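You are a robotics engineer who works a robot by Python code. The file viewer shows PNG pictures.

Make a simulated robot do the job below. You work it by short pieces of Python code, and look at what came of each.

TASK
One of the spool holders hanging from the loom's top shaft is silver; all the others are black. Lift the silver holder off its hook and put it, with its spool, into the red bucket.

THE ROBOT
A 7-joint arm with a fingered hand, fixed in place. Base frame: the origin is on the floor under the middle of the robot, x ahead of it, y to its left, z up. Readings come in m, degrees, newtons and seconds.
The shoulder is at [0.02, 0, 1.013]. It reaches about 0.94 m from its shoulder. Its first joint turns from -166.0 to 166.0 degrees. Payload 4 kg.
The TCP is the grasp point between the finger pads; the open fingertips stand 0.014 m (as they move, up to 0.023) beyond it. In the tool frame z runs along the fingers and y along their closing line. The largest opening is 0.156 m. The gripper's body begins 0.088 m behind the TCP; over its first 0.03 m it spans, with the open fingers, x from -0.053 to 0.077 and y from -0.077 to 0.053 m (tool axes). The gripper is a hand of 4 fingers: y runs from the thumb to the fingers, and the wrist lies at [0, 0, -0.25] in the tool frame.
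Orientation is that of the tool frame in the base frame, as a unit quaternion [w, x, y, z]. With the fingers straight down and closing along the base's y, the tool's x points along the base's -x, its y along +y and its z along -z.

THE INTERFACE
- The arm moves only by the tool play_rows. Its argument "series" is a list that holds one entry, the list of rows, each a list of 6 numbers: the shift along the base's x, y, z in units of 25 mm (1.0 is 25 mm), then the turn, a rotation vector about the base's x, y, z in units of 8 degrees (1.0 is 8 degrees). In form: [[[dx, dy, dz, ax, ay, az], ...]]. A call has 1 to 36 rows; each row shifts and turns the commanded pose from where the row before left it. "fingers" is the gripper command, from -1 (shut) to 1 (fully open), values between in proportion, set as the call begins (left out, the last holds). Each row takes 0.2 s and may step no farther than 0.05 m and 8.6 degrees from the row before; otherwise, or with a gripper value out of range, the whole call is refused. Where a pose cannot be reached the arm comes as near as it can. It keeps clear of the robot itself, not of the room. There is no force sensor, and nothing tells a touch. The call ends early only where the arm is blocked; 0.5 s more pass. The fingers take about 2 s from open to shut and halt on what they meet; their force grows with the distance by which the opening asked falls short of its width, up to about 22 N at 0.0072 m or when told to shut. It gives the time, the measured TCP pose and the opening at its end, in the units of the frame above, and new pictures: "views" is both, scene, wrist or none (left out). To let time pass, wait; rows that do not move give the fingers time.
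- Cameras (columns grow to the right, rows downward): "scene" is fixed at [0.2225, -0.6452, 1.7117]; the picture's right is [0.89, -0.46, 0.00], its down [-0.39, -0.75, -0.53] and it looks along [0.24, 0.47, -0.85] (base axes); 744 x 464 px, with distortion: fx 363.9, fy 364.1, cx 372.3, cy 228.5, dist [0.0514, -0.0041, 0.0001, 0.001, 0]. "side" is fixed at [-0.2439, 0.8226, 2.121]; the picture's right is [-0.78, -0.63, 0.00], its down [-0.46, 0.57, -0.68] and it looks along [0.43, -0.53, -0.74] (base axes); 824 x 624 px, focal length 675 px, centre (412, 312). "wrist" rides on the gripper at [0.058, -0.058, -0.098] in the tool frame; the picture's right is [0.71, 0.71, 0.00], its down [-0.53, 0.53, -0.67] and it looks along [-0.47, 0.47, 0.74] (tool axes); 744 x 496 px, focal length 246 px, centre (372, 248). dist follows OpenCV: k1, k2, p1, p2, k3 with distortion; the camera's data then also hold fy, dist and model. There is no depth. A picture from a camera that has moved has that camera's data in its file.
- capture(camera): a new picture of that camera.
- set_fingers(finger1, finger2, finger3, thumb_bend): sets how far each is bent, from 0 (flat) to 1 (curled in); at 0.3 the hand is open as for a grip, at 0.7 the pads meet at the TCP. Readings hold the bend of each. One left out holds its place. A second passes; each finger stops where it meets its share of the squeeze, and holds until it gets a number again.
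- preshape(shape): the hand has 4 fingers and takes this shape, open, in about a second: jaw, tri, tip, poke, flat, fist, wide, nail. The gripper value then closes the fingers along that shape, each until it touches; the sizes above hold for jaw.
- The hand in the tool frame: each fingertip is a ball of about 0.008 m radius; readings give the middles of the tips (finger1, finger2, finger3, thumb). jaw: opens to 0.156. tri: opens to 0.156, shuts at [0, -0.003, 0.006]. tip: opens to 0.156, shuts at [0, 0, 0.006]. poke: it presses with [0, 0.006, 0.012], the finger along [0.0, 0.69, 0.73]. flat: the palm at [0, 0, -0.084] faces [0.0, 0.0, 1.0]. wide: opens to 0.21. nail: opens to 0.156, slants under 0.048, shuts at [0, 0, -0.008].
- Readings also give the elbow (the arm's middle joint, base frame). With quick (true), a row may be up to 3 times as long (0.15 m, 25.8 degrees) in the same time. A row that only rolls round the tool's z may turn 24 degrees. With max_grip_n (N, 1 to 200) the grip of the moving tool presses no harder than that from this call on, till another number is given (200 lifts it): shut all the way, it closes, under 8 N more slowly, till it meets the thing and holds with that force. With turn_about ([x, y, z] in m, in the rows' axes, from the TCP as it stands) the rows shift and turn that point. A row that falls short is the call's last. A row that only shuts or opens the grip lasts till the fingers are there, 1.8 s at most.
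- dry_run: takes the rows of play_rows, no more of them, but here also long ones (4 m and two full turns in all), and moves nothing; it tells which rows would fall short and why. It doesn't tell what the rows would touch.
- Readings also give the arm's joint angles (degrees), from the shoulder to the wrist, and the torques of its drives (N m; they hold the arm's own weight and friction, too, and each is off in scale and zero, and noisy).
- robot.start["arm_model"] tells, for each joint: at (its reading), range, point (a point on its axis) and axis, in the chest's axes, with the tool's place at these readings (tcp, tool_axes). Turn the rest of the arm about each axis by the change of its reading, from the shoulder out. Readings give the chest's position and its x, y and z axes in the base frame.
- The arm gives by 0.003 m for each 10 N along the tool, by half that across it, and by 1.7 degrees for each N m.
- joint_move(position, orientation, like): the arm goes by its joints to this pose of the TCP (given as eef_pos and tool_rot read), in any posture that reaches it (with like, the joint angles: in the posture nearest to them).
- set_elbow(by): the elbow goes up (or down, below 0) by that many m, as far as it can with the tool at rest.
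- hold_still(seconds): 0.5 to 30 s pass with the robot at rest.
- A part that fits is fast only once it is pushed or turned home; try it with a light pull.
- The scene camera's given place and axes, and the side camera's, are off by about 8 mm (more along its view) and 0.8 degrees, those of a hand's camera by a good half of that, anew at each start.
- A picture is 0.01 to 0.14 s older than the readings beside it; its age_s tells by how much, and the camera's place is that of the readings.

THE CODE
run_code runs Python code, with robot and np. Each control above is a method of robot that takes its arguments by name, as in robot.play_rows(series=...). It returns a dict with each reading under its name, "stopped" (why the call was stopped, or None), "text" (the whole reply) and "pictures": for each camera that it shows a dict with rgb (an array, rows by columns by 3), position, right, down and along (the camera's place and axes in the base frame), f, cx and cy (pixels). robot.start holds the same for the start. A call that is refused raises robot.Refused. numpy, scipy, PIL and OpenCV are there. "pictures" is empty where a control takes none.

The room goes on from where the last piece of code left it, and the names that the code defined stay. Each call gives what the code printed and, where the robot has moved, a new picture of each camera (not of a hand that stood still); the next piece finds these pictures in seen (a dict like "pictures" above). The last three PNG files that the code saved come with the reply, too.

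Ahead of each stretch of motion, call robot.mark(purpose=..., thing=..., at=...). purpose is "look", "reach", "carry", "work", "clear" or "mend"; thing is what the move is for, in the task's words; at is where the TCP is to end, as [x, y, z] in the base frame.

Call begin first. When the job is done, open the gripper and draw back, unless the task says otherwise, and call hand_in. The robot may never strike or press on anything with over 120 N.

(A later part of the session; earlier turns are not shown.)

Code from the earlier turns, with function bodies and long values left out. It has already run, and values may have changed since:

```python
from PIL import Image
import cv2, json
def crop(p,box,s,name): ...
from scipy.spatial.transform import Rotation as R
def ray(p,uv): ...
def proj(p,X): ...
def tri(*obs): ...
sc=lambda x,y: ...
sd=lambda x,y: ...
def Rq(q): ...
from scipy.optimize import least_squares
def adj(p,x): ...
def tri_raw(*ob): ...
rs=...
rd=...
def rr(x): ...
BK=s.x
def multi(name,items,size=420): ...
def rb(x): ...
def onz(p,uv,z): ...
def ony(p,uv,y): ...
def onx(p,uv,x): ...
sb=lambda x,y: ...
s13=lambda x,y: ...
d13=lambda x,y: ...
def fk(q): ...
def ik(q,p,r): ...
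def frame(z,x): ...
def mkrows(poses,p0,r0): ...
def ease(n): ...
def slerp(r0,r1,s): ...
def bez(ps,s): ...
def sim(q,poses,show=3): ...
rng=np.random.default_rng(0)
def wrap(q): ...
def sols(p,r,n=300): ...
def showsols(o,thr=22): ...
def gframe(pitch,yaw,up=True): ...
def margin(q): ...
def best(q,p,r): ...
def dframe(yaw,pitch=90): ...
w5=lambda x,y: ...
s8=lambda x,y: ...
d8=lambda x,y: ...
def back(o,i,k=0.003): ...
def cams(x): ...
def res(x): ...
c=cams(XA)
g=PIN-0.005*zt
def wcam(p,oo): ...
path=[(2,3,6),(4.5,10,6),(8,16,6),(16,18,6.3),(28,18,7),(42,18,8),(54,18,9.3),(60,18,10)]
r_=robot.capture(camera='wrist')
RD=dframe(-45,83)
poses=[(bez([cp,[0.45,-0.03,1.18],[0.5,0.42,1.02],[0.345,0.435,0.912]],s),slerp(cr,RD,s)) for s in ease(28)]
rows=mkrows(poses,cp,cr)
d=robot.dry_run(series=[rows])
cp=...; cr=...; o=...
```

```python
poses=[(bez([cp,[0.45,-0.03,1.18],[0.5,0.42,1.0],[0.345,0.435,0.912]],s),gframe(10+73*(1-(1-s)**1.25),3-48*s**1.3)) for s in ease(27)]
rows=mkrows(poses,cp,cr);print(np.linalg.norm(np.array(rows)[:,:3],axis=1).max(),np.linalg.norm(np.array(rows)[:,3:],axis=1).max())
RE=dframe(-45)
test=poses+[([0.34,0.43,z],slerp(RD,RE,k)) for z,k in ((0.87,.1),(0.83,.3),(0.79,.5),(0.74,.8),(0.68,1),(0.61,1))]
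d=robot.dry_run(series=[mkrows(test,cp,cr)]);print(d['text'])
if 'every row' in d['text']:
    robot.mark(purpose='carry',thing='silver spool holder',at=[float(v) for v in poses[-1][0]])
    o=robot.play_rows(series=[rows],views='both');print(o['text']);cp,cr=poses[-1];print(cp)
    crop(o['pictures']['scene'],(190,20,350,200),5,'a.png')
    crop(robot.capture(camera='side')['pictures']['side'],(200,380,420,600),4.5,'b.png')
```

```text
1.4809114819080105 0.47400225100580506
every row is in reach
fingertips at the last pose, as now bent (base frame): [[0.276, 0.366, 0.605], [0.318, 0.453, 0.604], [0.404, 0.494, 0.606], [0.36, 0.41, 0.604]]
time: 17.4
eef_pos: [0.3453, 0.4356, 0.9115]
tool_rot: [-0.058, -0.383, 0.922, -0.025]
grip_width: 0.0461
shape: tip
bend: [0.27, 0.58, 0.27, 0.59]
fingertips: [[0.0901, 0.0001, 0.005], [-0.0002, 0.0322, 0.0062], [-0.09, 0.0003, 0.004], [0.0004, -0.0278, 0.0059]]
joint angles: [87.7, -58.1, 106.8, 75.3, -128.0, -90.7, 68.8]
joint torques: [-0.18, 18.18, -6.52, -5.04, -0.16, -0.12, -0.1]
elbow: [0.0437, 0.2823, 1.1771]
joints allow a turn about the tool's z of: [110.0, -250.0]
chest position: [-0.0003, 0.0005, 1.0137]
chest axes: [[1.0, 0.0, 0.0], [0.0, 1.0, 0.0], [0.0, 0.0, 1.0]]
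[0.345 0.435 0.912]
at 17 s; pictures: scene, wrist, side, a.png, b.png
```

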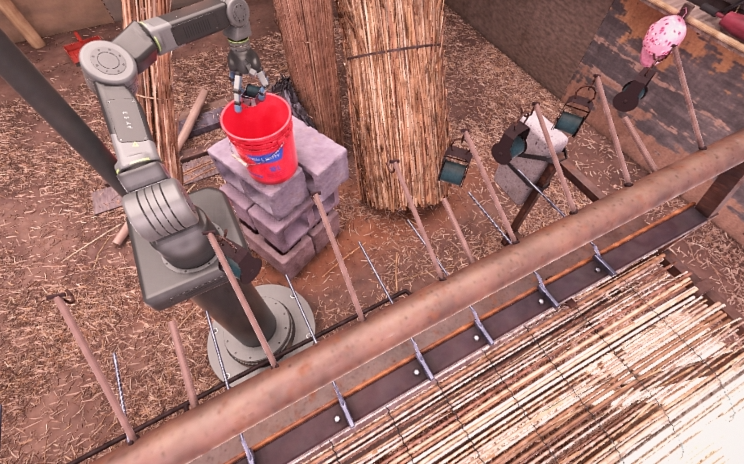

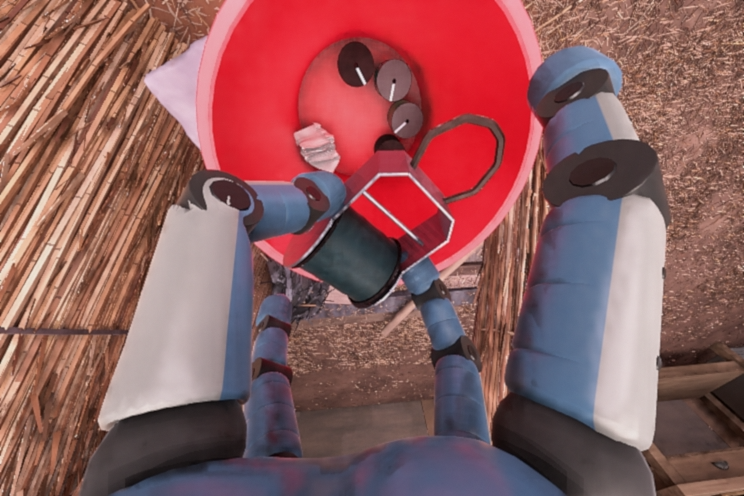

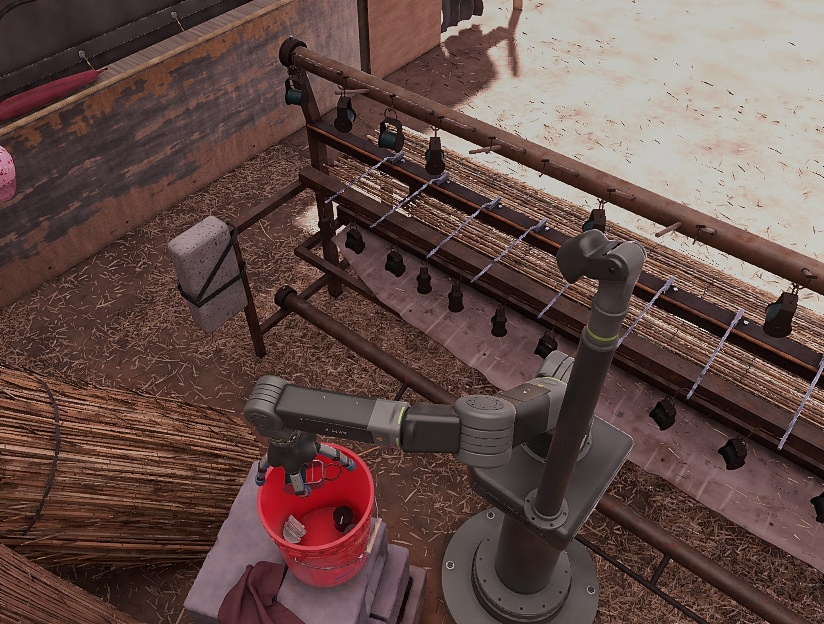

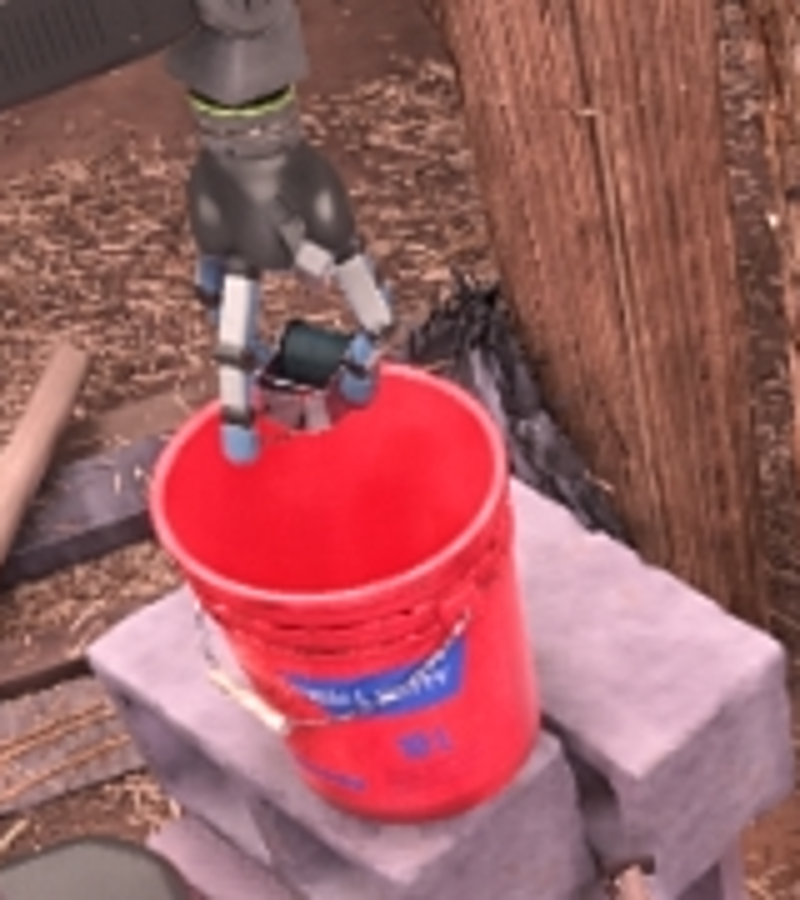

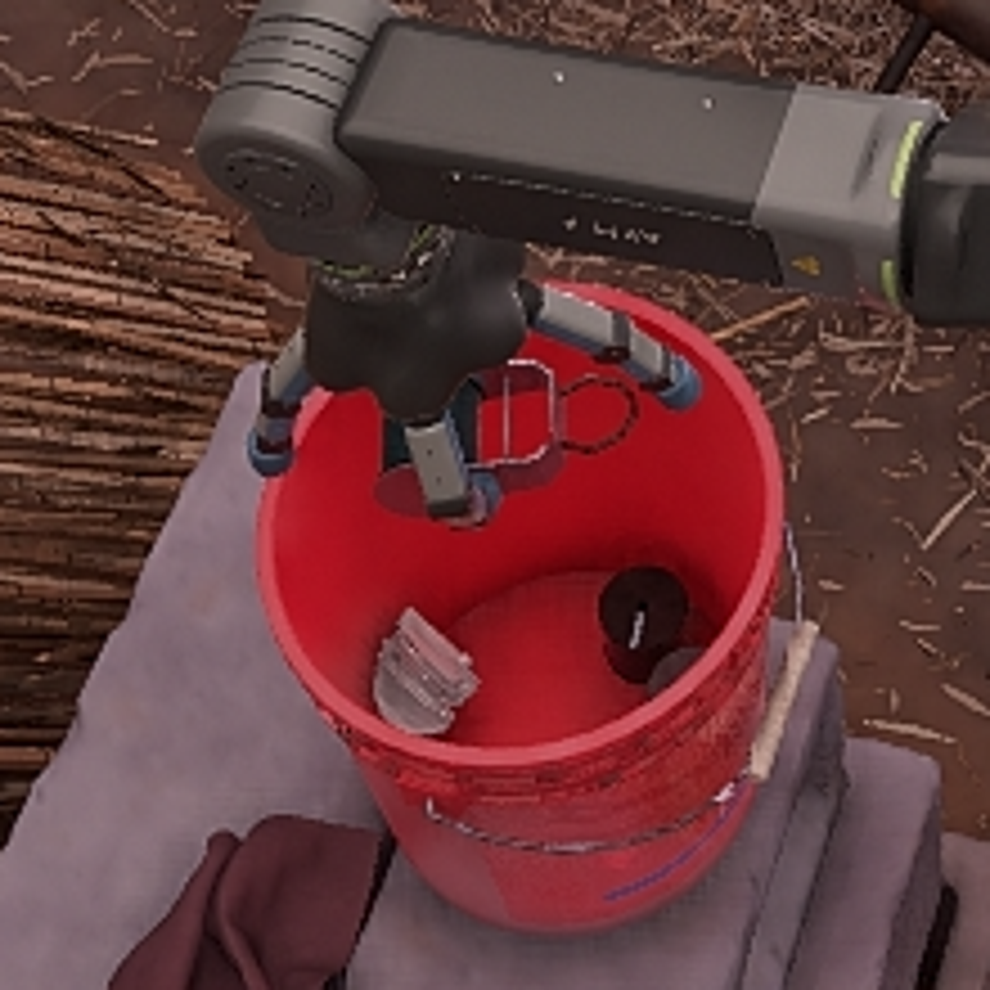

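```python
P4=dict(seen);o4=o;W4=wcam(P4['wrist'],o)
crop(P4['wrist'],(270,10,520,260),4.5,'a.png')
sideC=c['d'];sceneC=c['s']
# rim from wrist
rw=[(204,100),(210,55),(232,8),(212,160),(520,25),(533,65),(527,170),(490,228),(455,260)]
def rr2(x):
    r=[]
    for cam,pts in((sceneC,rs),(sideC,rd),(W4,rw)):
        for uv in pts:
            X=onz(cam,uv,x[2]) if False else (lambda o_,d_:o_+d_*(x[2]-o_[2])/d_[2])(*ray(cam,uv));r.append(np.hypot(*(X[:2]-x[:2]))-x[3])
    return r
s=least_squares(rr2,BK);print(s.x,np.round(s.fun,4));BK2=s.x
print('black top',tri((W4,(356,63)),(sideC,sb(565,475))))
print('rag pts',tri((W4,(293.5,133)),(sideC,sb(305,476))),tri((W4,(333,135)),(sideC,sb(381,560))),tri((W4,(317,122)),(sideC,sb(368,527))))
def topmap(cam,z,name,half=0.13,n=900):
    xs=BK2[0]+np.linspace(-half,half,n);ys=BK2[1]+np.linspace(half,-half,n)
    X,Y=np.meshgrid(xs,ys);D=np.stack([X,Y,np.full_like(X,z)],-1)-cam['position']
    u=cam['cx']+cam['f']*(D@cam['right'])/(D@cam['along']);v=cam['cy']+cam['f']*(D@cam['down'])/(D@cam['along'])
    im=cv2.remap(cam['rgb'],u.astype('f'),v.astype('f'),cv2.INTER_CUBIC).copy()
    for k in np.arange(0.2,0.6,0.02):
        i=int((k-xs[0])/(2*half)*n);j=int((ys[0]-k)/(2*half)*n)
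        cv2.line(im,(i,0),(i,12),(255,255,0));cv2.putText(im,'%.2f'%k,(i-16,26),0,0.45,(255,255,0))
        cv2.line(im,(0,j),(12,j),(255,255,0));cv2.putText(im,'%.2f'%k,(14,j+4),0,0.45,(255,255,0))
    if name:Image.fromarray(im).save(name)
    return im
topmap(W4,0.615,'b.png');topmap(W4,0.58,'c.png')
```

```text
[0.33244394 0.42763061 0.83578105 0.11644834] [ 0.0012  0.0011 -0.0013 -0.0005 -0.0031 -0.0016 -0.0038 -0.0005  0.0006
  0.0037  0.0008  0.0009  0.0028  0.0028  0.0019  0.0004 -0.0008 -0.0008
  0.0021  0.0009 -0.0023 -0.0002 -0.0015  0.0008  0.0012  0.0003  0.0003
 -0.0033 -0.0034 -0.0005 -0.0008  0.0025]
black top (array([0.3406, 0.3626, 0.6237]), [0.0003, 0.0003])
rag pts (array([0.4327, 0.4414, 0.6305]), [0.0, 0.0]) (array([0.378 , 0.4467, 0.6245]), [0.0003, 0.0003]) (array([0.4021, 0.4333, 0.6037]), [0.0014, 0.0014])
at 17 s; pictures: a.png, b.png, c.png
```

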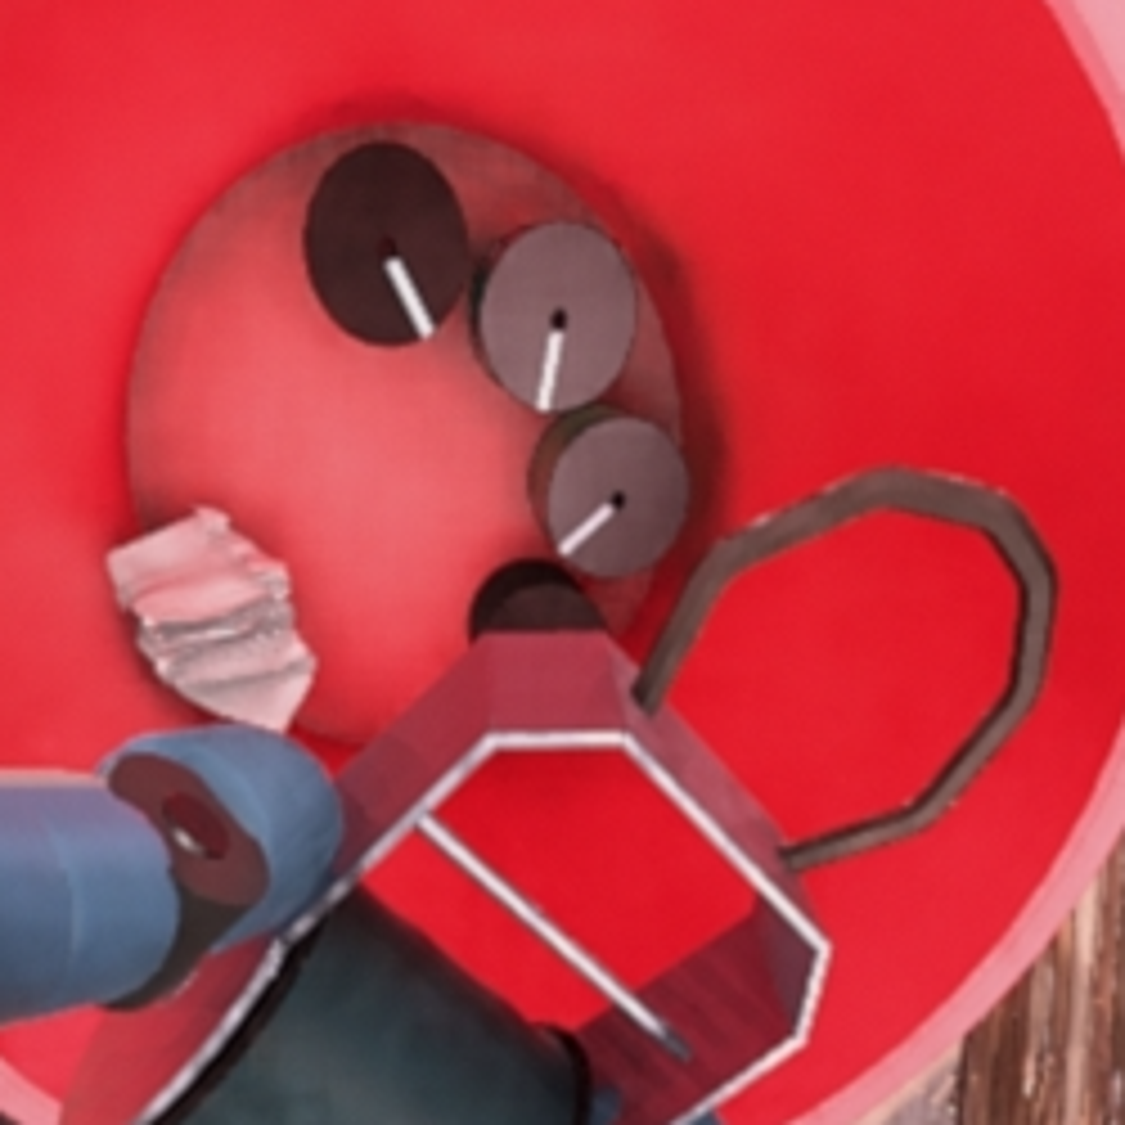

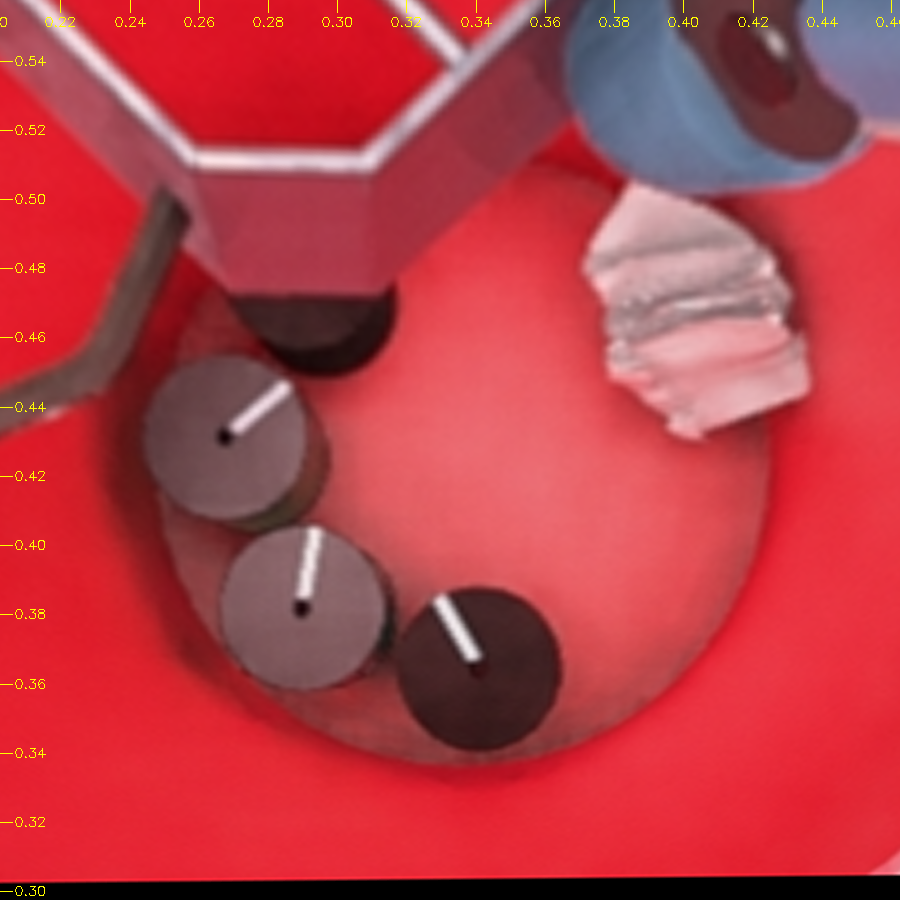

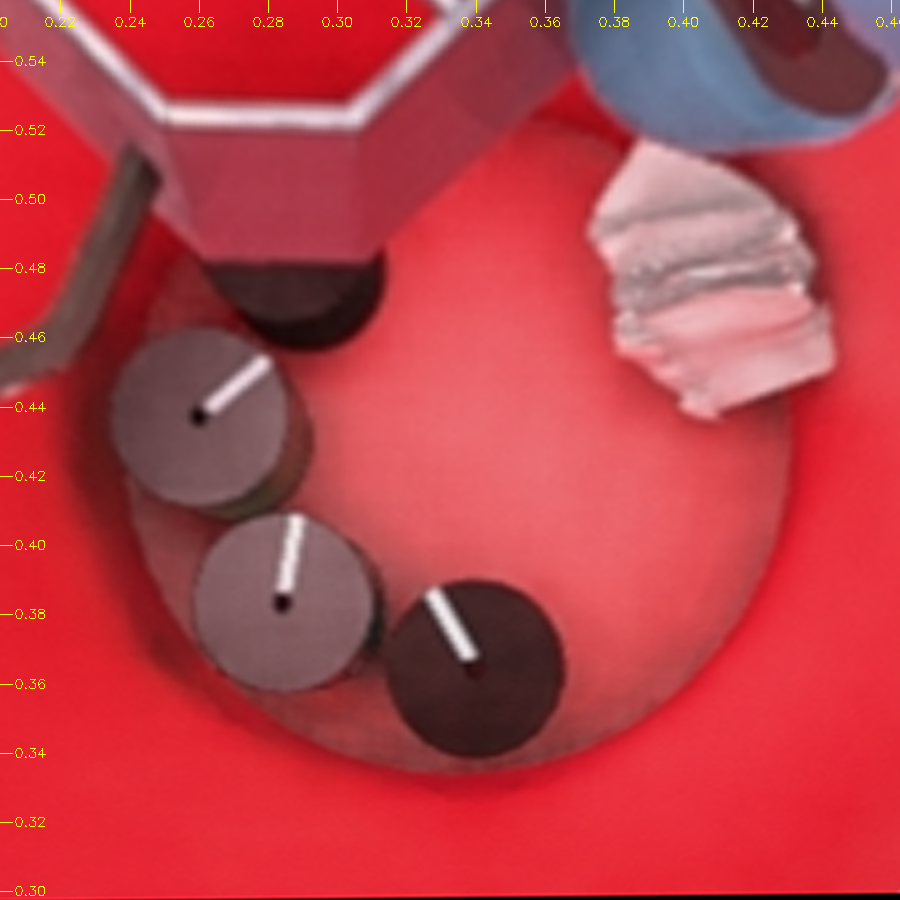

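```python
Rt=Rq(o4['tool_rot']);pt=np.array(o4['eef_pos'])
def totool(cam):
    q=dict(cam);q['position']=Rt.inv().apply(cam['position']-pt)
    for k in('right','down','along'):q[k]=Rt.inv().apply(cam[k])
    return q
WT=totool(W4);DT=totool(sideC)
a45=lambda x,y:(270+x/4.5-.5,10+y/4.5-.5)
b45=lambda x,y:(200+x/4.5-.5,380+y/4.5-.5)
# holder frame: x up to ring, y along axle, z depth (as the tool at the grasp), origin at axle
M=[((0.058,-0.0165,-0.012),a45(627,737)),((0.058,0.0165,-0.012),a45(828,947)),((0.048,-0.025,-0.012),a45(490,740)),((0.048,0.025,-0.012),a45(803,1040)),
   ((0.058,-0.0165,0.012),a45(607,632)),((0.048,-0.025,0.012),a45(482,633)),((0.091,0,0),a45(1010,515)),((0.059,-0.0126,0),a45(643,703)),((0.059,0.0126,0),a45(788,860))]
def rp(x): return np.concatenate([proj(WT,R.from_rotvec(x[3:]).apply(m)+x[:3])-uv for m,uv in M])
s=least_squares(rp,[-0.018,0,0.005,0,-0.2,0]);print(s.x[:3].round(4),np.degrees(s.x[3:]).round(1),s.fun.round(1));HP=s.x
HR=R.from_rotvec(HP[3:]);print('ring top in tool',HR.apply([0.091,0,0])+HP[:3])
for n,uv in [('thumb knuckle',(229,194)),('thumb distal',(311,193))]: print(n,onx(WT,uv,0.009))
for n,uv in [('f1 knuckle',(592,171)),('f1 distal',(570,92))]: print(n,ony(WT,uv,-0.009))
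for n,uv in [('f2 knuckle',(466,348)),('f2 distal',(440,289))]: print(n,onx(WT,uv,0.009))
for z in (0.57,0.58,0.59):
    e=[onz(W4,a45(*q),z)[:2] for q in [(128,420),(150,300),(220,190),(320,135),(410,122),(500,145),(560,180),(678,400),(330,738),(135,500)]]
    e2=[onz(sideC,b45(*q),z)[:2] for q in [(455,622),(490,592),(530,576),(575,570)]]
    s=least_squares(lambda x:[np.hypot(*(p-x[:2]))-x[2] for p in e],[0.33,0.43,0.09]);print(z,s.x.round(4),[round(np.hypot(*(p-s.x[:2]))-s.x[2],4) for p in e2])
for n,q in [('A',(387,245)),('B',(558,318)),('C',(618,498))]: print(n,onz(W4,a45(*q),0.624))
print('D edge',[onz(W4,a45(*q),0.624) for q in [(485,620),(545,585),(600,620)]],[onz(W4,a45(*q),0.58) for q in [(470,620),(525,558),(570,572)]])
```

```text
[-0.0202  0.0011  0.0074] [ 0.3 -0.4 -1. ] [ 0.1 -1.8  2.  -1.5 -2.3  0.8 -0.  -0.4 -1.6 -0.7 -1.5  2.   0.9  4.9
  0.8 -1.9  1.7 -2.1]
ring top in tool [ 0.07073402 -0.0005333   0.00808941]
thumb knuckle [ 0.009  -0.0605 -0.0413]
thumb distal [ 0.009  -0.0407 -0.0159]
f1 knuckle [ 0.074  -0.009  -0.0489]
f1 distal [ 0.0865 -0.009  -0.0184]
f2 knuckle [ 0.009   0.054  -0.0428]
f2 distal [ 0.009   0.043  -0.0139]
0.57 [0.3344 0.4315 0.0985] [np.float64(0.0036), np.float64(0.0076), np.float64(0.008), np.float64(0.0069)]
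0.58 [0.3348 0.43   0.0963] [np.float64(0.0006), np.float64(0.0039), np.float64(0.0038), np.float64(0.0027)]
0.59 [0.3353 0.4285 0.0941] [np.float64(-0.0024), np.float64(0.0001), np.float64(-0.0004), np.float64(-0.0015)]
A [0.3411 0.3633 0.624 ]
B [0.2913 0.3808 0.624 ]
C [0.2694 0.4291 0.624 ]
D edge [array([0.3123, 0.4656, 0.624 ]), array([0.2921, 0.4549, 0.624 ]), array([0.2726, 0.4667, 0.624 ])] [array([0.3134, 0.4769, 0.58  ]), array([0.293 , 0.4556, 0.58  ]), array([0.276 , 0.4608, 0.58  ])]
at 17 s; pictures: none, as the robot has not moved
```

```python
def lowest_v(cam,cx,cy,z,r): return max(proj(cam,[cx+r*np.cos(a),cy+r*np.sin(a),z])[1] for a in np.linspace(0,6.3,90))
print('seen bottom v',b45(640,683)[1],'top disc low v',b45(643,651)[1],'model top',lowest_v(sideC,.3411,.3633,.624,.0228),[(z,lowest_v(sideC,.3411,.3633,z,.0228).round(1)) for z in (.575,.58,.585,.59)])
ZF=0.584
SP=np.array([[0.3411,0.3633],[0.2913,0.3808],[0.2694,0.4291],[0.2925,0.4775]])
RAG=np.array([[0.372,0.481],[0.379,0.448],[0.398,0.431],[0.436,0.443],[0.43,0.478],[0.386,0.505]])
def dpoly(p):
    ds=[];ins=True
    for a,b in zip(RAG,np.roll(RAG,-1,0)):
        t=np.clip(((p-a)@(b-a))/((b-a)@(b-a)),0,1);ds.append(np.linalg.norm(p-a-t[:,None]*(b-a),axis=1))
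        ins=ins&(((b-a)[0]*(p-a)[:,1]-(b-a)[1]*(p-a)[:,0])>0)
    return np.min(ds,0)*np.where(ins,-1,1)
def comb(dr,dz): return np.where((dr>0)&(dz>0),np.hypot(dr,dz),np.maximum(dr,dz))
def clear(X,rad):
    out=[comb(np.linalg.norm(X[:,:2]-s_,axis=1)-0.023,X[:,2]-0.625)-rad for s_ in SP]
    out.append(comb(dpoly(X[:,:2]),X[:,2]-0.625)-rad)
    k=np.clip((X[:,2]-0.584)/0.25,0,1);cc=np.array([0.3345,0.4285])+k[:,None]*np.array([-0.002,-0.001])
    out.append(np.where(X[:,2]<0.85,0.094+0.018*k-np.linalg.norm(X[:,:2]-cc,axis=1)-rad,1))
    return np.array(out)
def holderpts():
    p=[]
    for y in(-0.025,0,0.025):
        p+=[(0.025*np.cos(a),y,0.025*np.sin(a)) for a in np.linspace(0,6.28,16)]
        p+=[(0.048,y,0.012),(0.035,y,0.012),(0.058,y*.66,0.012)]
    p+=[(0.074+0.0185*np.cos(a),0.0185*np.sin(a),0.002) for a in np.linspace(-2,2,9)]
    return HR.apply(np.array(p))+HP[:3]
HPts=holderpts()
def fing(r,d):
    z=0.006 if r<0.086 else 0.006-(r-0.086)*0.62
    kn=np.interp(r,[0.028,0.053,0.09,0.115],[0.058,0.066,0.074,0.078]);di=np.interp(r,[0.028,0.053,0.09,0.115],[0.041,0.06,0.0865,0.1])
    return [(d[0]*a,d[1]*a,b) for a,b in[(r,z),((r+di)/2,z-0.01),(di,z-0.021),((di+kn)/2,-0.03),(kn,-0.044)]]
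def model(x,op=0.004):
    Rm=R.from_rotvec([x[4],x[5],0])*dframe(np.degrees(x[3]))
    fp=np.array(fing(x[6],(1,0))+fing(x[7],(-1,0))+fing(0.032+op,(0,1))+fing(0.028+op,(0,-1)))
    rad=np.r_[np.zeros(len(HPts)),np.tile([0.0095,0.011,0.011,0.011,0.012],4),0.016,0.05,0.05]
    X=Rm.apply(np.vstack([HPts,fp,[[0.061,-0.061,-0.106],[0,0,-0.11],[0,0,-0.23]]]))+x[:3]
    return X,rad,Rm
from scipy.optimize import minimize
resl=[]
for yaw in range(-180,180,30):
  for mg in (0.004,):
    x0=np.array([0.342,0.428,0.65,np.radians(yaw),0,0,0.085,0.06])
    def con(x):
        X,rad,_=model(x);return np.r_[(clear(X,rad).min(0)-mg),X[:,2]-rad-ZF]*100
    def ob(x):
        X,rad,Rm=model(x);return 100*((Rm.apply(HP[:3])+x[:3])[2]-0.025-ZF)
    s=minimize(ob,x0,constraints={'type':'ineq','fun':con},bounds=[(0.3,0.38),(0.39,0.47),(0.59,0.7),(None,None),(-.25,.25),(-.25,.25),(0.084,0.115),(0.058,0.115)],method='SLSQP',options=dict(maxiter=200))
    print(yaw,s.success,'drop cm',round(s.fun,2),s.x[:3].round(4),np.degrees(s.x[3:6]).round(0),s.x[6:].round(3),con(s.x).min().round(2));resl.append(s)
```

```text
seen bottom v 531.2777777777778 top disc low v 524.1666666666666 model top 523.701471040242 [(0.575, np.float64(532.8)), (0.58, np.float64(531.9)), (0.585, np.float64(531.0)), (0.59, np.float64(530.1))]
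-180 False drop cm -3.25 [0.3  0.47 0.59] [-2.05539e+05 -1.40000e+01 -1.40000e+01] [0.115 0.06 ] -7.7
-150 False drop cm -3.14 [0.37   0.4027 0.59  ] [-189.   14.  -14.] [0.086 0.058] -3.56
-120 False drop cm -3.25 [0.3469 0.4283 0.59  ] [1370.  -14.   14.] [0.084 0.058] -3.53
-90 True drop cm 3.03 [0.3361 0.4432 0.6474] [-95.  12.   2.] [0.084 0.058] -0.0
-60 True drop cm 2.59 [0.3369 0.4304 0.6416] [-69.   1.  -2.] [0.088 0.081] 0.0
-30 True drop cm 2.8 [0.3393 0.4318 0.6444] [35.  4. -5.] [0.084 0.084] -0.0
0 False drop cm -3.29 [0.3  0.47 0.59] [ 1.12084e+05  1.40000e+01 -1.40000e+01] [0.115 0.061] -3.41
30 False drop cm 2.9 [0.3354 0.4277 0.6457] [ 3.426e+03  2.000e+00 -6.000e+00] [0.084 0.087] -0.56
60 True drop cm 1.33 [0.335  0.4323 0.6356] [-24. -14.  14.] [0.084 0.064] 0.0
90 True drop cm 3.33 [0.3372 0.4224 0.6523] [105.  -7. -10.] [0.084 0.058] 0.0
120 True drop cm 3.12 [0.3384 0.4235 0.6494] [125.  12.   2.] [0.084 0.058] -0.0
150 True drop cm 3.37 [0.338  0.428  0.6528] [151.   3. -11.] [0.084 0.058] -0.0
at 17 s; pictures: none, as the robot has not moved
```

```python
ZF=0.583
BODY=np.array([[0.061,-0.061,-0.106],[0,0,-0.11],[0,0,-0.15],[0,0,-0.18],[0,0,-0.21],[0,0,-0.25]]);BR=[0.016,0.05,0.04,0.045,0.05,0.055]
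def clear(X,rad):
    out=[comb(np.linalg.norm(X[:,:2]-s_,axis=1)-0.023,X[:,2]-0.625)-rad for s_ in SP]
    out.append(comb(dpoly(X[:,:2]),X[:,2]-0.625)-rad)
    k=np.clip((X[:,2]-0.584)/0.25,0,1);cc=np.array([0.3345,0.4285])+k[:,None]*np.array([-0.002,-0.001])
    out.append(comb(0.094+0.018*k-np.linalg.norm(X[:,:2]-cc,axis=1),X[:,2]-0.838)-rad-0.001)
    return np.array(out)
def model(x,op=0.004):
    Rm=R.from_rotvec([x[4],x[5],0])*dframe(np.degrees(x[3]))
    fp=np.array(fing(x[6],(1,0))+fing(x[7],(-1,0))+fing(0.032+op,(0,1))+fing(0.028+op,(0,-1)))
    rad=np.r_[np.zeros(len(HPts)),np.tile([0.0095,0.011,0.011,0.011,0.012],4),BR]
    return Rm.apply(np.vstack([HPts,fp,BODY]))+x[:3],rad,Rm
mg=0.003;sc_=np.array([.01,.01,.01,.2,.1,.1,.01,.01])
def con(y):
    X,rad,_=model(y*sc_);return np.r_[(clear(X,rad).min(0)-mg),X[:,2]-rad-ZF]*100
def ob(y):
    x=y*sc_;X,rad,Rm=model(x);return 100*((Rm.apply(HP[:3])+x[:3])[2]-0.025-ZF)
resl=[]
for yaw in list(range(-110,80,15))*2:
    x0=np.array([0.342+rng.normal()*.005,0.428+rng.normal()*.005,0.645,np.radians(yaw),rng.normal()*.08,rng.normal()*.08,0.085,0.06])
    b=np.array([(0.3,0.38),(0.39,0.47),(0.6,0.7),(x0[3]-.3,x0[3]+.3),(-.3,.3),(-.3,.3),(0.084,0.115),(0.06,0.115)])/sc_[:,None]
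    s=minimize(ob,x0/sc_,constraints={'type':'ineq','fun':con},bounds=b,method='SLSQP',options=dict(maxiter=60))
    if con(s.x).min()>-0.03: resl.append((s.fun,s.x*sc_))
for f_,x in sorted(resl,key=lambda a:a[1][3]): print('drop cm',round(f_,2),x[:3].round(4),np.degrees(x[3:6]).round(0),x[6:].round(3))
```

```text
drop cm 0.77 [0.3425 0.4291 0.6273] [-119.    8.   10.] [0.086 0.06 ]
drop cm 0.78 [0.3419 0.428  0.6275] [-119.    6.   11.] [0.085 0.06 ]
drop cm 3.01 [0.3366 0.444  0.646 ] [-95.  12.   1.] [0.084 0.06 ]
drop cm 2.52 [0.3337 0.4278 0.6414] [-95.   2.   2.] [0.084 0.06 ]
drop cm 3.34 [0.3388 0.4556 0.6477] [-90.  17.  -1.] [0.084 0.06 ]
drop cm 2.59 [0.3359 0.4309 0.6406] [-68.   1.  -2.] [0.087 0.081]
drop cm 2.59 [0.3359 0.431  0.6406] [-68.   1.  -2.] [0.087 0.081]
drop cm 2.85 [0.3476 0.4201 0.6442] [-64.  -6.  -2.] [0.085 0.06 ]
drop cm 2.78 [0.342  0.421  0.6432] [-53. -14. -11.] [0.085 0.06 ]
drop cm 2.78 [0.3428 0.4221 0.6432] [-48. -13. -12.] [0.085 0.061]
drop cm 2.78 [0.3448 0.4253 0.6432] [-40. -11. -14.] [0.085 0.06 ]
drop cm 3.55 [0.3224 0.4532 0.6497] [-22.   8.  17.] [0.087 0.06 ]
drop cm 1.69 [0.3359 0.4341 0.6342] [-18.  -4.   6.] [0.085 0.06 ]
drop cm 0.87 [0.3414 0.4349 0.6281] [ -8. -12.   5.] [0.088 0.06 ]
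drop cm 0.81 [0.3442 0.4302 0.6278] [ -5. -13.   4.] [0.085 0.06 ]
drop cm 3.26 [0.327  0.4284 0.6501] [10. -8.  8.] [0.087 0.077]
drop cm 3.26 [0.3269 0.4282 0.65  ] [10. -8.  8.] [0.085 0.06 ]
drop cm 2.63 [0.3366 0.4298 0.6413] [31.  3. -3.] [0.084 0.084]
drop cm 2.63 [0.3366 0.4298 0.6413] [31.  3. -3.] [0.084 0.084]
drop cm 2.63 [0.3366 0.4298 0.6413] [31.  3. -3.] [0.084 0.084]
drop cm 2.63 [0.3366 0.4298 0.6413] [31.  3. -3.] [0.084 0.084]
drop cm 2.77 [0.3375 0.4307 0.6432] [ 38.   8. -10.] [0.084 0.084]
drop cm 2.7 [0.3403 0.4334 0.6422] [38.  4. -4.] [0.084 0.084]
drop cm 3.31 [0.331  0.4219 0.6508] [ 55. -11.  -1.] [0.084 0.06 ]
drop cm 3.19 [0.338  0.4385 0.6493] [71.  8. -9.] [0.084 0.06 ]
at 17 s; pictures: none, as the robot has not moved
```

```python
nH=len(HPts);ringidx=np.arange(nH-9,nH)
cands=[]
for x0 in ([0.3425,0.4291,0.6273,np.radians(-119),.14,.17],[0.3442,0.4302,0.6278,np.radians(-5),-.22,.07]):
  for drop in (0.003,0.007,0.012):
    full=lambda y:np.r_[y[:6]*sc_[:6],0.087,0.058]
    def con(y):
        x=full(y);X,rad,Rm=model(x,0.005);cl=clear(X,rad);m=np.full(cl.shape,y[6]*.01);m[:5,ringidx]=0
        return np.r_[(cl-m).min(0),drop-((Rm.apply(HP[:3])+x[:3])[2]-0.025-ZF)]*100
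    s=minimize(lambda y:-y[6],np.r_[np.array(x0)/sc_[:6],0.2],constraints={'type':'ineq','fun':con},bounds=[(None,None)]*4+[(-3,3)]*2+[(-1,2)],method='SLSQP',options=dict(maxiter=100))
    x=full(s.x);X,rad,Rm=model(x,0.005);cl=clear(X,rad)
    print(drop,'margin mm',(s.x[6]*10).round(1),x[:3].round(4),np.degrees(x[3:6]).round(1),con(s.x).min().round(3),'| holder',(cl[:,:nH-9].min(1)*1000).round(0),'fingers',(cl[:,nH:nH+20].min(1)*1000).round(0),'body',(cl[5,nH+20:]*1000).round(0))
    cands.append(x)
```

```text
0.003 margin mm 0.4 [0.3404 0.433  0.6229] [-122.2   10.1    9.7] -0.0 | holder [12. 24.  8.  0.  3. 38.] fingers [ 6.  0. 20.  4.  0.  4.] body [21. 24. 28. 18.  7.  0.]
0.007 margin mm 2.4 [0.3423 0.4295 0.6267] [-118.7    8.1   10.2] -0.0 | holder [13. 20.  7.  2.  2. 37.] fingers [ 2.  2. 15.  7.  2.  4.] body [22. 22. 26. 16.  6.  2.]
0.012 margin mm 4.3 [0.3427 0.4279 0.6312] [-120.     6.6    9.2] -0.0 | holder [11. 19.  8.  4.  4. 37.] fingers [ 4.  4. 17.  9.  4.  4.] body [23. 24. 29. 20. 11. 10.]
0.003 margin mm 1.3 [0.3462 0.4285 0.6227] [ -4.9 -12.9   2.7] -0.0 | holder [ 1.  9. 27.  8.  1. 38.] fingers [ 3. 20.  1. 12.  1.  2.] body [ 4. 23. 27. 17.  7.  1.]
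0.007 margin mm 2.5 [0.3446 0.4295 0.6265] [ -5.5 -12.2   4.5] 0.0 | holder [ 2.  8. 25.  6.  2. 39.] fingers [ 6. 21.  2. 11.  2.  3.] body [ 2. 22. 26. 16.  6.  2.]
0.012 margin mm 4.1 [0.3427 0.4313 0.6318] [ -5.1 -13.1   3. ] -0.0 | holder [ 4.  8. 24.  4.  4. 39.] fingers [12. 22.  4. 12.  5.  5.] body [ 9. 22. 26. 16.  6.  4.]
at 17 s; pictures: none, as the robot has not moved
```

```python
XF=cands[2].copy();RF=R.from_rotvec([XF[4],XF[5],0])*dframe(np.degrees(XF[3]))
def clear_pose(p,Rm,r1=0.087,r3=0.058,op=0.0):
    fp=np.array(fing(r1,(1,0))+fing(r3,(-1,0))+fing(0.032+op,(0,1))+fing(0.028+op,(0,-1)))
    rad=np.r_[np.zeros(len(HPts)),np.tile([0.0095,0.011,0.011,0.011,0.012],4),BR]
    cl=clear(Rm.apply(np.vstack([HPts,fp,BODY]))+p,rad);return (cl[:5].min()*1000).round(0),(cl[5].min()*1000).round(0)
n=17;e=ease(n);mid=np.array([XF[0],XF[1],0.695])
poses=[(bez([cp,[0.343,0.432,0.87],[0.342,0.429,0.79],mid],s),slerp(cr,RF,min(1,1-(1-s)**1.5))) for s in e]
print([clear_pose(p,r)[1] for p,r in poses])
rows=mkrows(poses,cp,cr);print(np.linalg.norm(np.array(rows)[:,:3],axis=1).max(),np.linalg.norm(np.array(rows)[:,3:],axis=1).max())
test=poses+[(XF[:3]+[0,0,dz],RF) for dz in (0.03,0,-0.008,0.03,0.08,0.13,0.18,0.23,0.28)]
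d=robot.dry_run(series=[mkrows(test,cp,cr)]);print(d['text'])
if 'every row' in d['text']:
    robot.mark(purpose='carry',thing='silver spool holder',at=[float(v) for v in XF[:3]])
    o=robot.set_fingers(finger1=0.285,finger2=0.7,finger3=0.44,thumb_bend=0.7);print(o['text'])
```

```text
[np.float64(61.0), np.float64(56.0), np.float64(49.0), np.float64(42.0), np.float64(36.0), np.float64(30.0), np.float64(26.0), np.float64(22.0), np.float64(17.0), np.float64(16.0), np.float64(15.0), np.float64(14.0), np.float64(12.0), np.float64(11.0), np.float64(10.0), np.float64(9.0), np.float64(9.0)]
0.73872354437224 0.8978680414041794
every row is in reach
fingertips at the last pose, as now bent (base frame): [[0.265, 0.472, 0.923], [0.357, 0.456, 0.905], [0.418, 0.384, 0.889], [0.327, 0.404, 0.904]]
time: 18.3
eef_pos: [0.3454, 0.4354, 0.9115]
tool_rot: [-0.058, -0.383, 0.922, -0.025]
grip_width: 0.0778
shape: fingers
bend: [0.28, 0.55, 0.35, 0.65]
fingertips: [[0.0892, -0.0005, 0.0049], [0.0005, 0.0349, 0.0099], [-0.0763, -0.0004, 0.0076], [0.0007, -0.0264, 0.0109]]
joint angles: [87.8, -58.1, 106.8, 75.3, -128.0, -90.8, 68.7]
joint torques: [-0.53, 18.94, -6.16, -5.3, -0.09, -0.11, -0.1]
elbow: [0.0433, 0.2829, 1.1769]
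chest position: [-0.0003, 0.0005, 1.0137]
chest axes: [[1.0, 0.0, 0.0], [0.0, 1.0, 0.0], [0.0, 0.0, 1.0]]
at 18 s; pictures: scene, wrist, side
```

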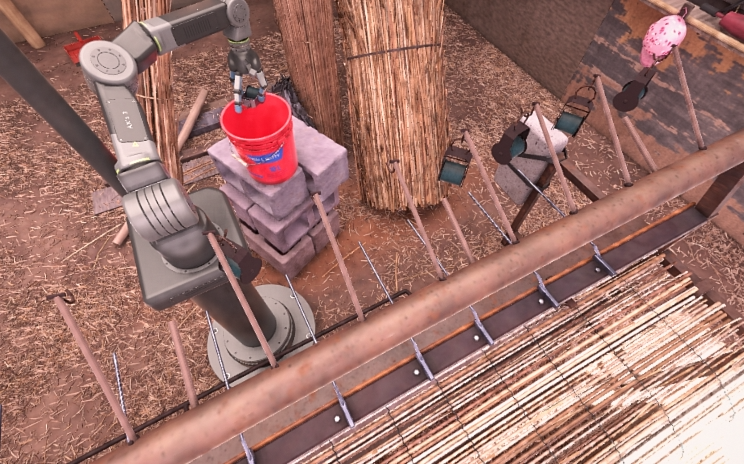

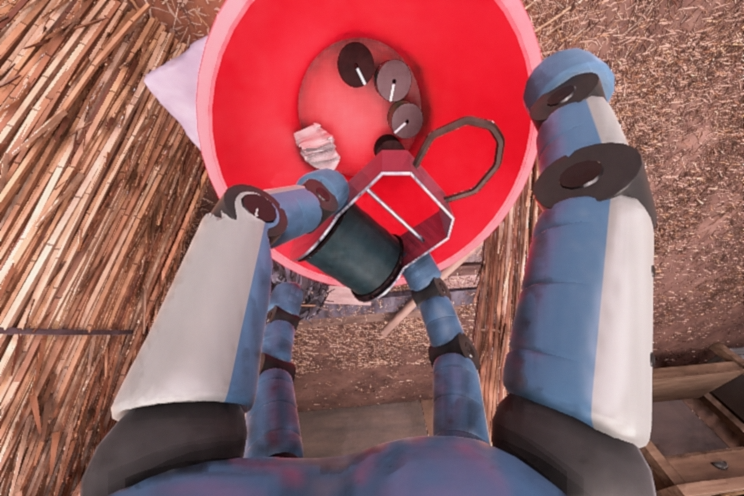

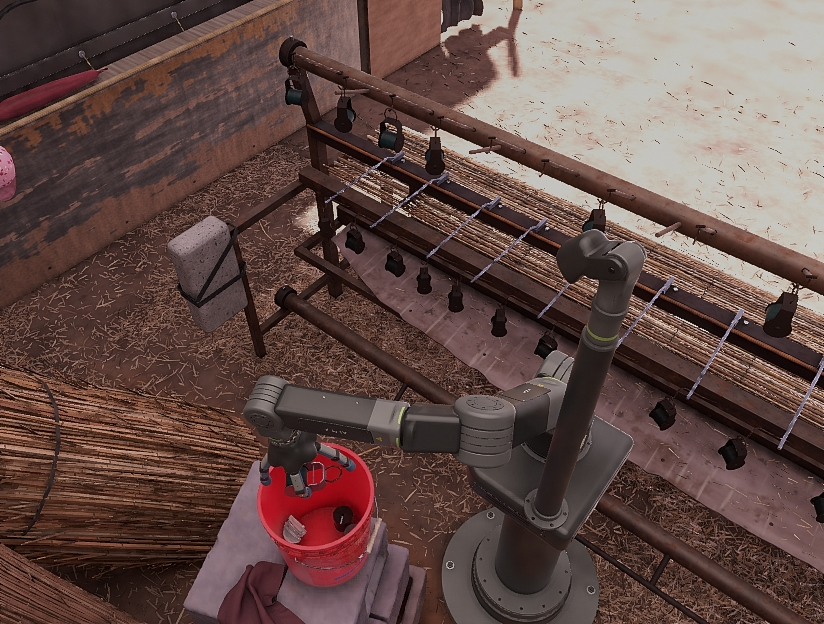

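```python
P5=dict(seen);o5=o
crop(P5['wrist'],(250,90,520,330),4.5,'a.png')
for r3 in (0.09,0.076,0.066,0.058): print(r3,proj(WT,[-r3,0,0.006]).round(0))
print([clear_pose(p,r,0.089,0.076)[1] for p,r in poses])
```

```text
0.09 [282. 302.]
0.076 [293. 293.]
0.066 [301. 287.]
0.058 [308. 281.]
[np.float64(50.0), np.float64(45.0), np.float64(36.0), np.float64(27.0), np.float64(20.0), np.float64(16.0), np.float64(13.0), np.float64(12.0), np.float64(11.0), np.float64(10.0), np.float64(10.0), np.float64(9.0), np.float64(8.0), np.float64(7.0), np.float64(5.0), np.float64(4.0), np.float64(4.0)]
at 18 s; pictures: a.png
```

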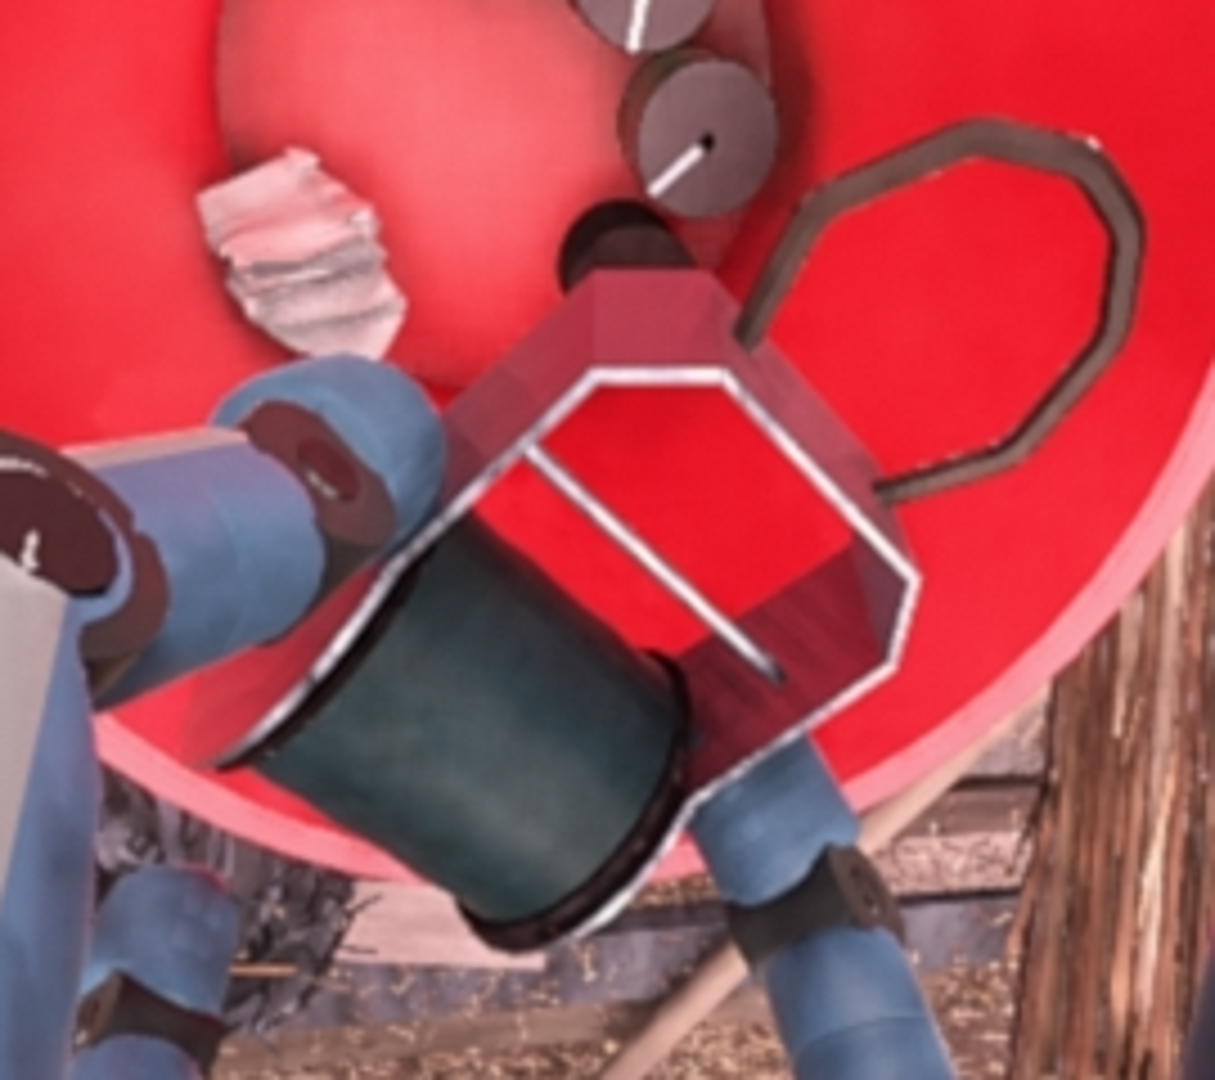

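```python
a45b=lambda x,y:(250+x/4.5-.5,90+y/4.5-.5)
M=[(m,a45b(*q)) for (m,_),q in zip(M,[(722,374),(916,577),(597,375),(892,666),(703,268),(592,270),(1097,165),(745,340),(877,495)])]
s=least_squares(rp,HP);print(s.x[:3].round(4),np.degrees(s.x[3:]).round(1),s.fun.round(1));HP=s.x;HR=R.from_rotvec(HP[3:]);HPts=holderpts()
n=16;e=ease(n);mid=np.array([0.339,0.430,0.70])
poses=[(bez([cp,[0.340,0.432,0.87],[0.338,0.430,0.79],mid],s),slerp(cr,RF,1-(1-s)**1.4)) for s in e]
print([tuple(map(int,clear_pose(p,r,0.089,0.076))) for p,r in poses])
rows=mkrows(poses,cp,cr);print(np.linalg.norm(np.array(rows)[:,:3],axis=1).max(),np.linalg.norm(np.array(rows)[:,3:],axis=1).max())
d=robot.dry_run(series=[rows]);print(d['text'])
if 'every row' in d['text'] and min(min(clear_pose(p,r,0.089,0.076)) for p,r in poses)>=5:
    robot.mark(purpose='carry',thing='silver spool holder',at=[float(v) for v in XF[:3]])
    o=robot.play_rows(series=[rows],views='both');print(o['text']);cp,cr=poses[-1];print(cp)
    crop(robot.capture(camera='side')['pictures']['side'],(220,400,420,600),4.5,'b.png')
```

```text
[-0.0204  0.0031  0.0132] [ 0.3  0.7 -0.6] [ 0.9 -1.8  1.9 -1.3 -2.6  0.7 -0.3 -0.3 -0.3 -0.1 -2.3  1.9  0.6  4.7
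  0.1 -1.7  2.2 -2.5]
[(244, 50), (238, 44), (227, 35), (216, 26), (203, 20), (189, 16), (175, 14), (159, 14), (143, 14), (126, 14), (109, 13), (91, 12), (72, 11), (54, 10), (41, 9), (35, 8)]
0.7550342037966807 0.9046680987943604
every row is in reach
fingertips at the last pose, as now bent (base frame): [[0.262, 0.474, 0.712], [0.355, 0.461, 0.69], [0.403, 0.393, 0.677], [0.323, 0.408, 0.688]]
time: 22.0
eef_pos: [0.3386, 0.4293, 0.6989]
tool_rot: [-0.091, 0.258, 0.961, 0.035]
grip_width: 0.0777
shape: fingers
bend: [0.28, 0.55, 0.35, 0.65]
fingertips: [[0.0892, -0.0005, 0.0049], [0.0, 0.0364, 0.0095], [-0.0761, 0.0005, 0.0078], [0.0007, -0.0264, 0.0109]]
joint angles: [90.6, -72.1, 118.2, 89.8, -101.9, -71.6, 125.8]
joint torques: [-0.06, 18.44, -7.06, -2.83, 0.39, -0.15, -0.22]
elbow: [0.0557, 0.3132, 1.0983]
joints allow a turn about the tool's z of: [40.0, -300.0]
chest position: [-0.0003, 0.0005, 1.0137]
chest axes: [[1.0, 0.0, 0.0], [0.0, 1.0, 0.0], [0.0, 0.0, 1.0]]
[0.339 0.43  0.7  ]
at 22 s; pictures: scene, wrist, side, b.png
```

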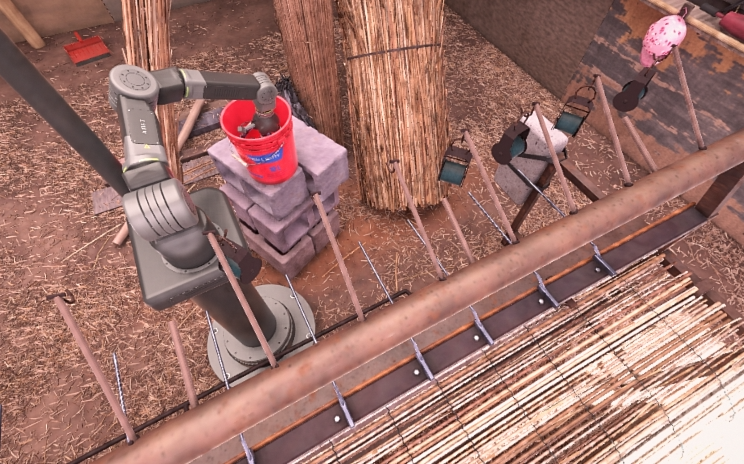

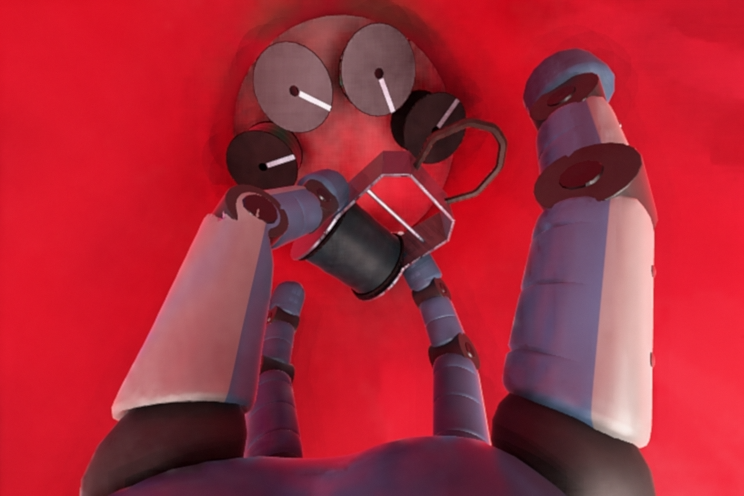

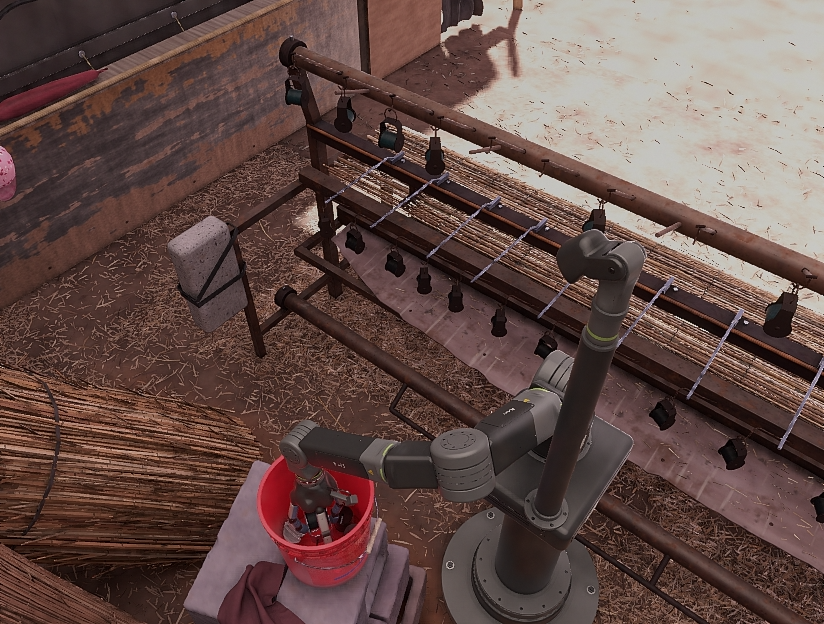

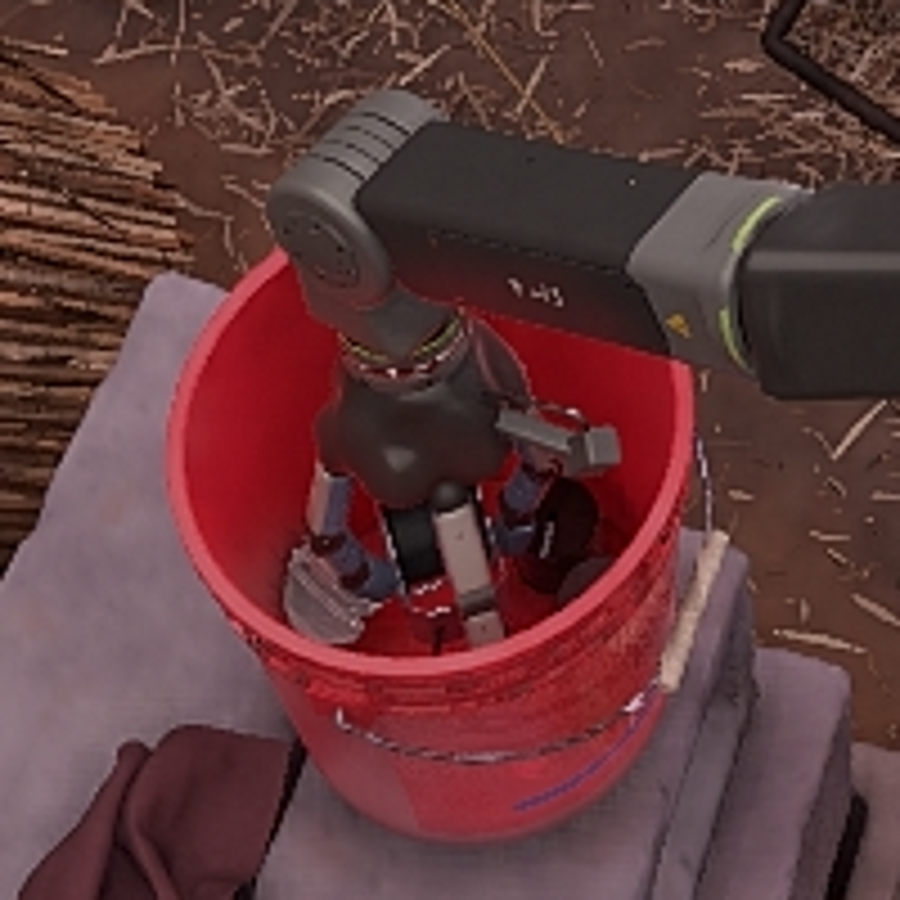

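```python
P6=dict(seen);o6=o;W6=wcam(P6['wrist'],o)
for n,a,b in [('A',(387,245),(263,167)),('B',(558,318),(294,90.5)),('C',(618,498),(379,73))]: print(n,tri((W4,a45(*a)),(W6,b)),onz(W6,b,0.624))
print('D',onz(W6,(435,129),0.624))
topmap(W6,0.624,'a.png');topmap(W6,0.583,'b.png')
```

```text
A (array([0.3404, 0.3622, 0.6205]), [0.0012, 0.0012]) [0.3387 0.3618 0.624 ]
B (array([0.2897, 0.3796, 0.6197]), [0.0017, 0.0017]) [0.2885 0.3785 0.624 ]
C (array([0.2664, 0.4302, 0.6096]), [0.0012, 0.0012]) [0.2672 0.4266 0.624 ]
D [0.2881 0.4738 0.624 ]
at 22 s; pictures: a.png, b.png
```

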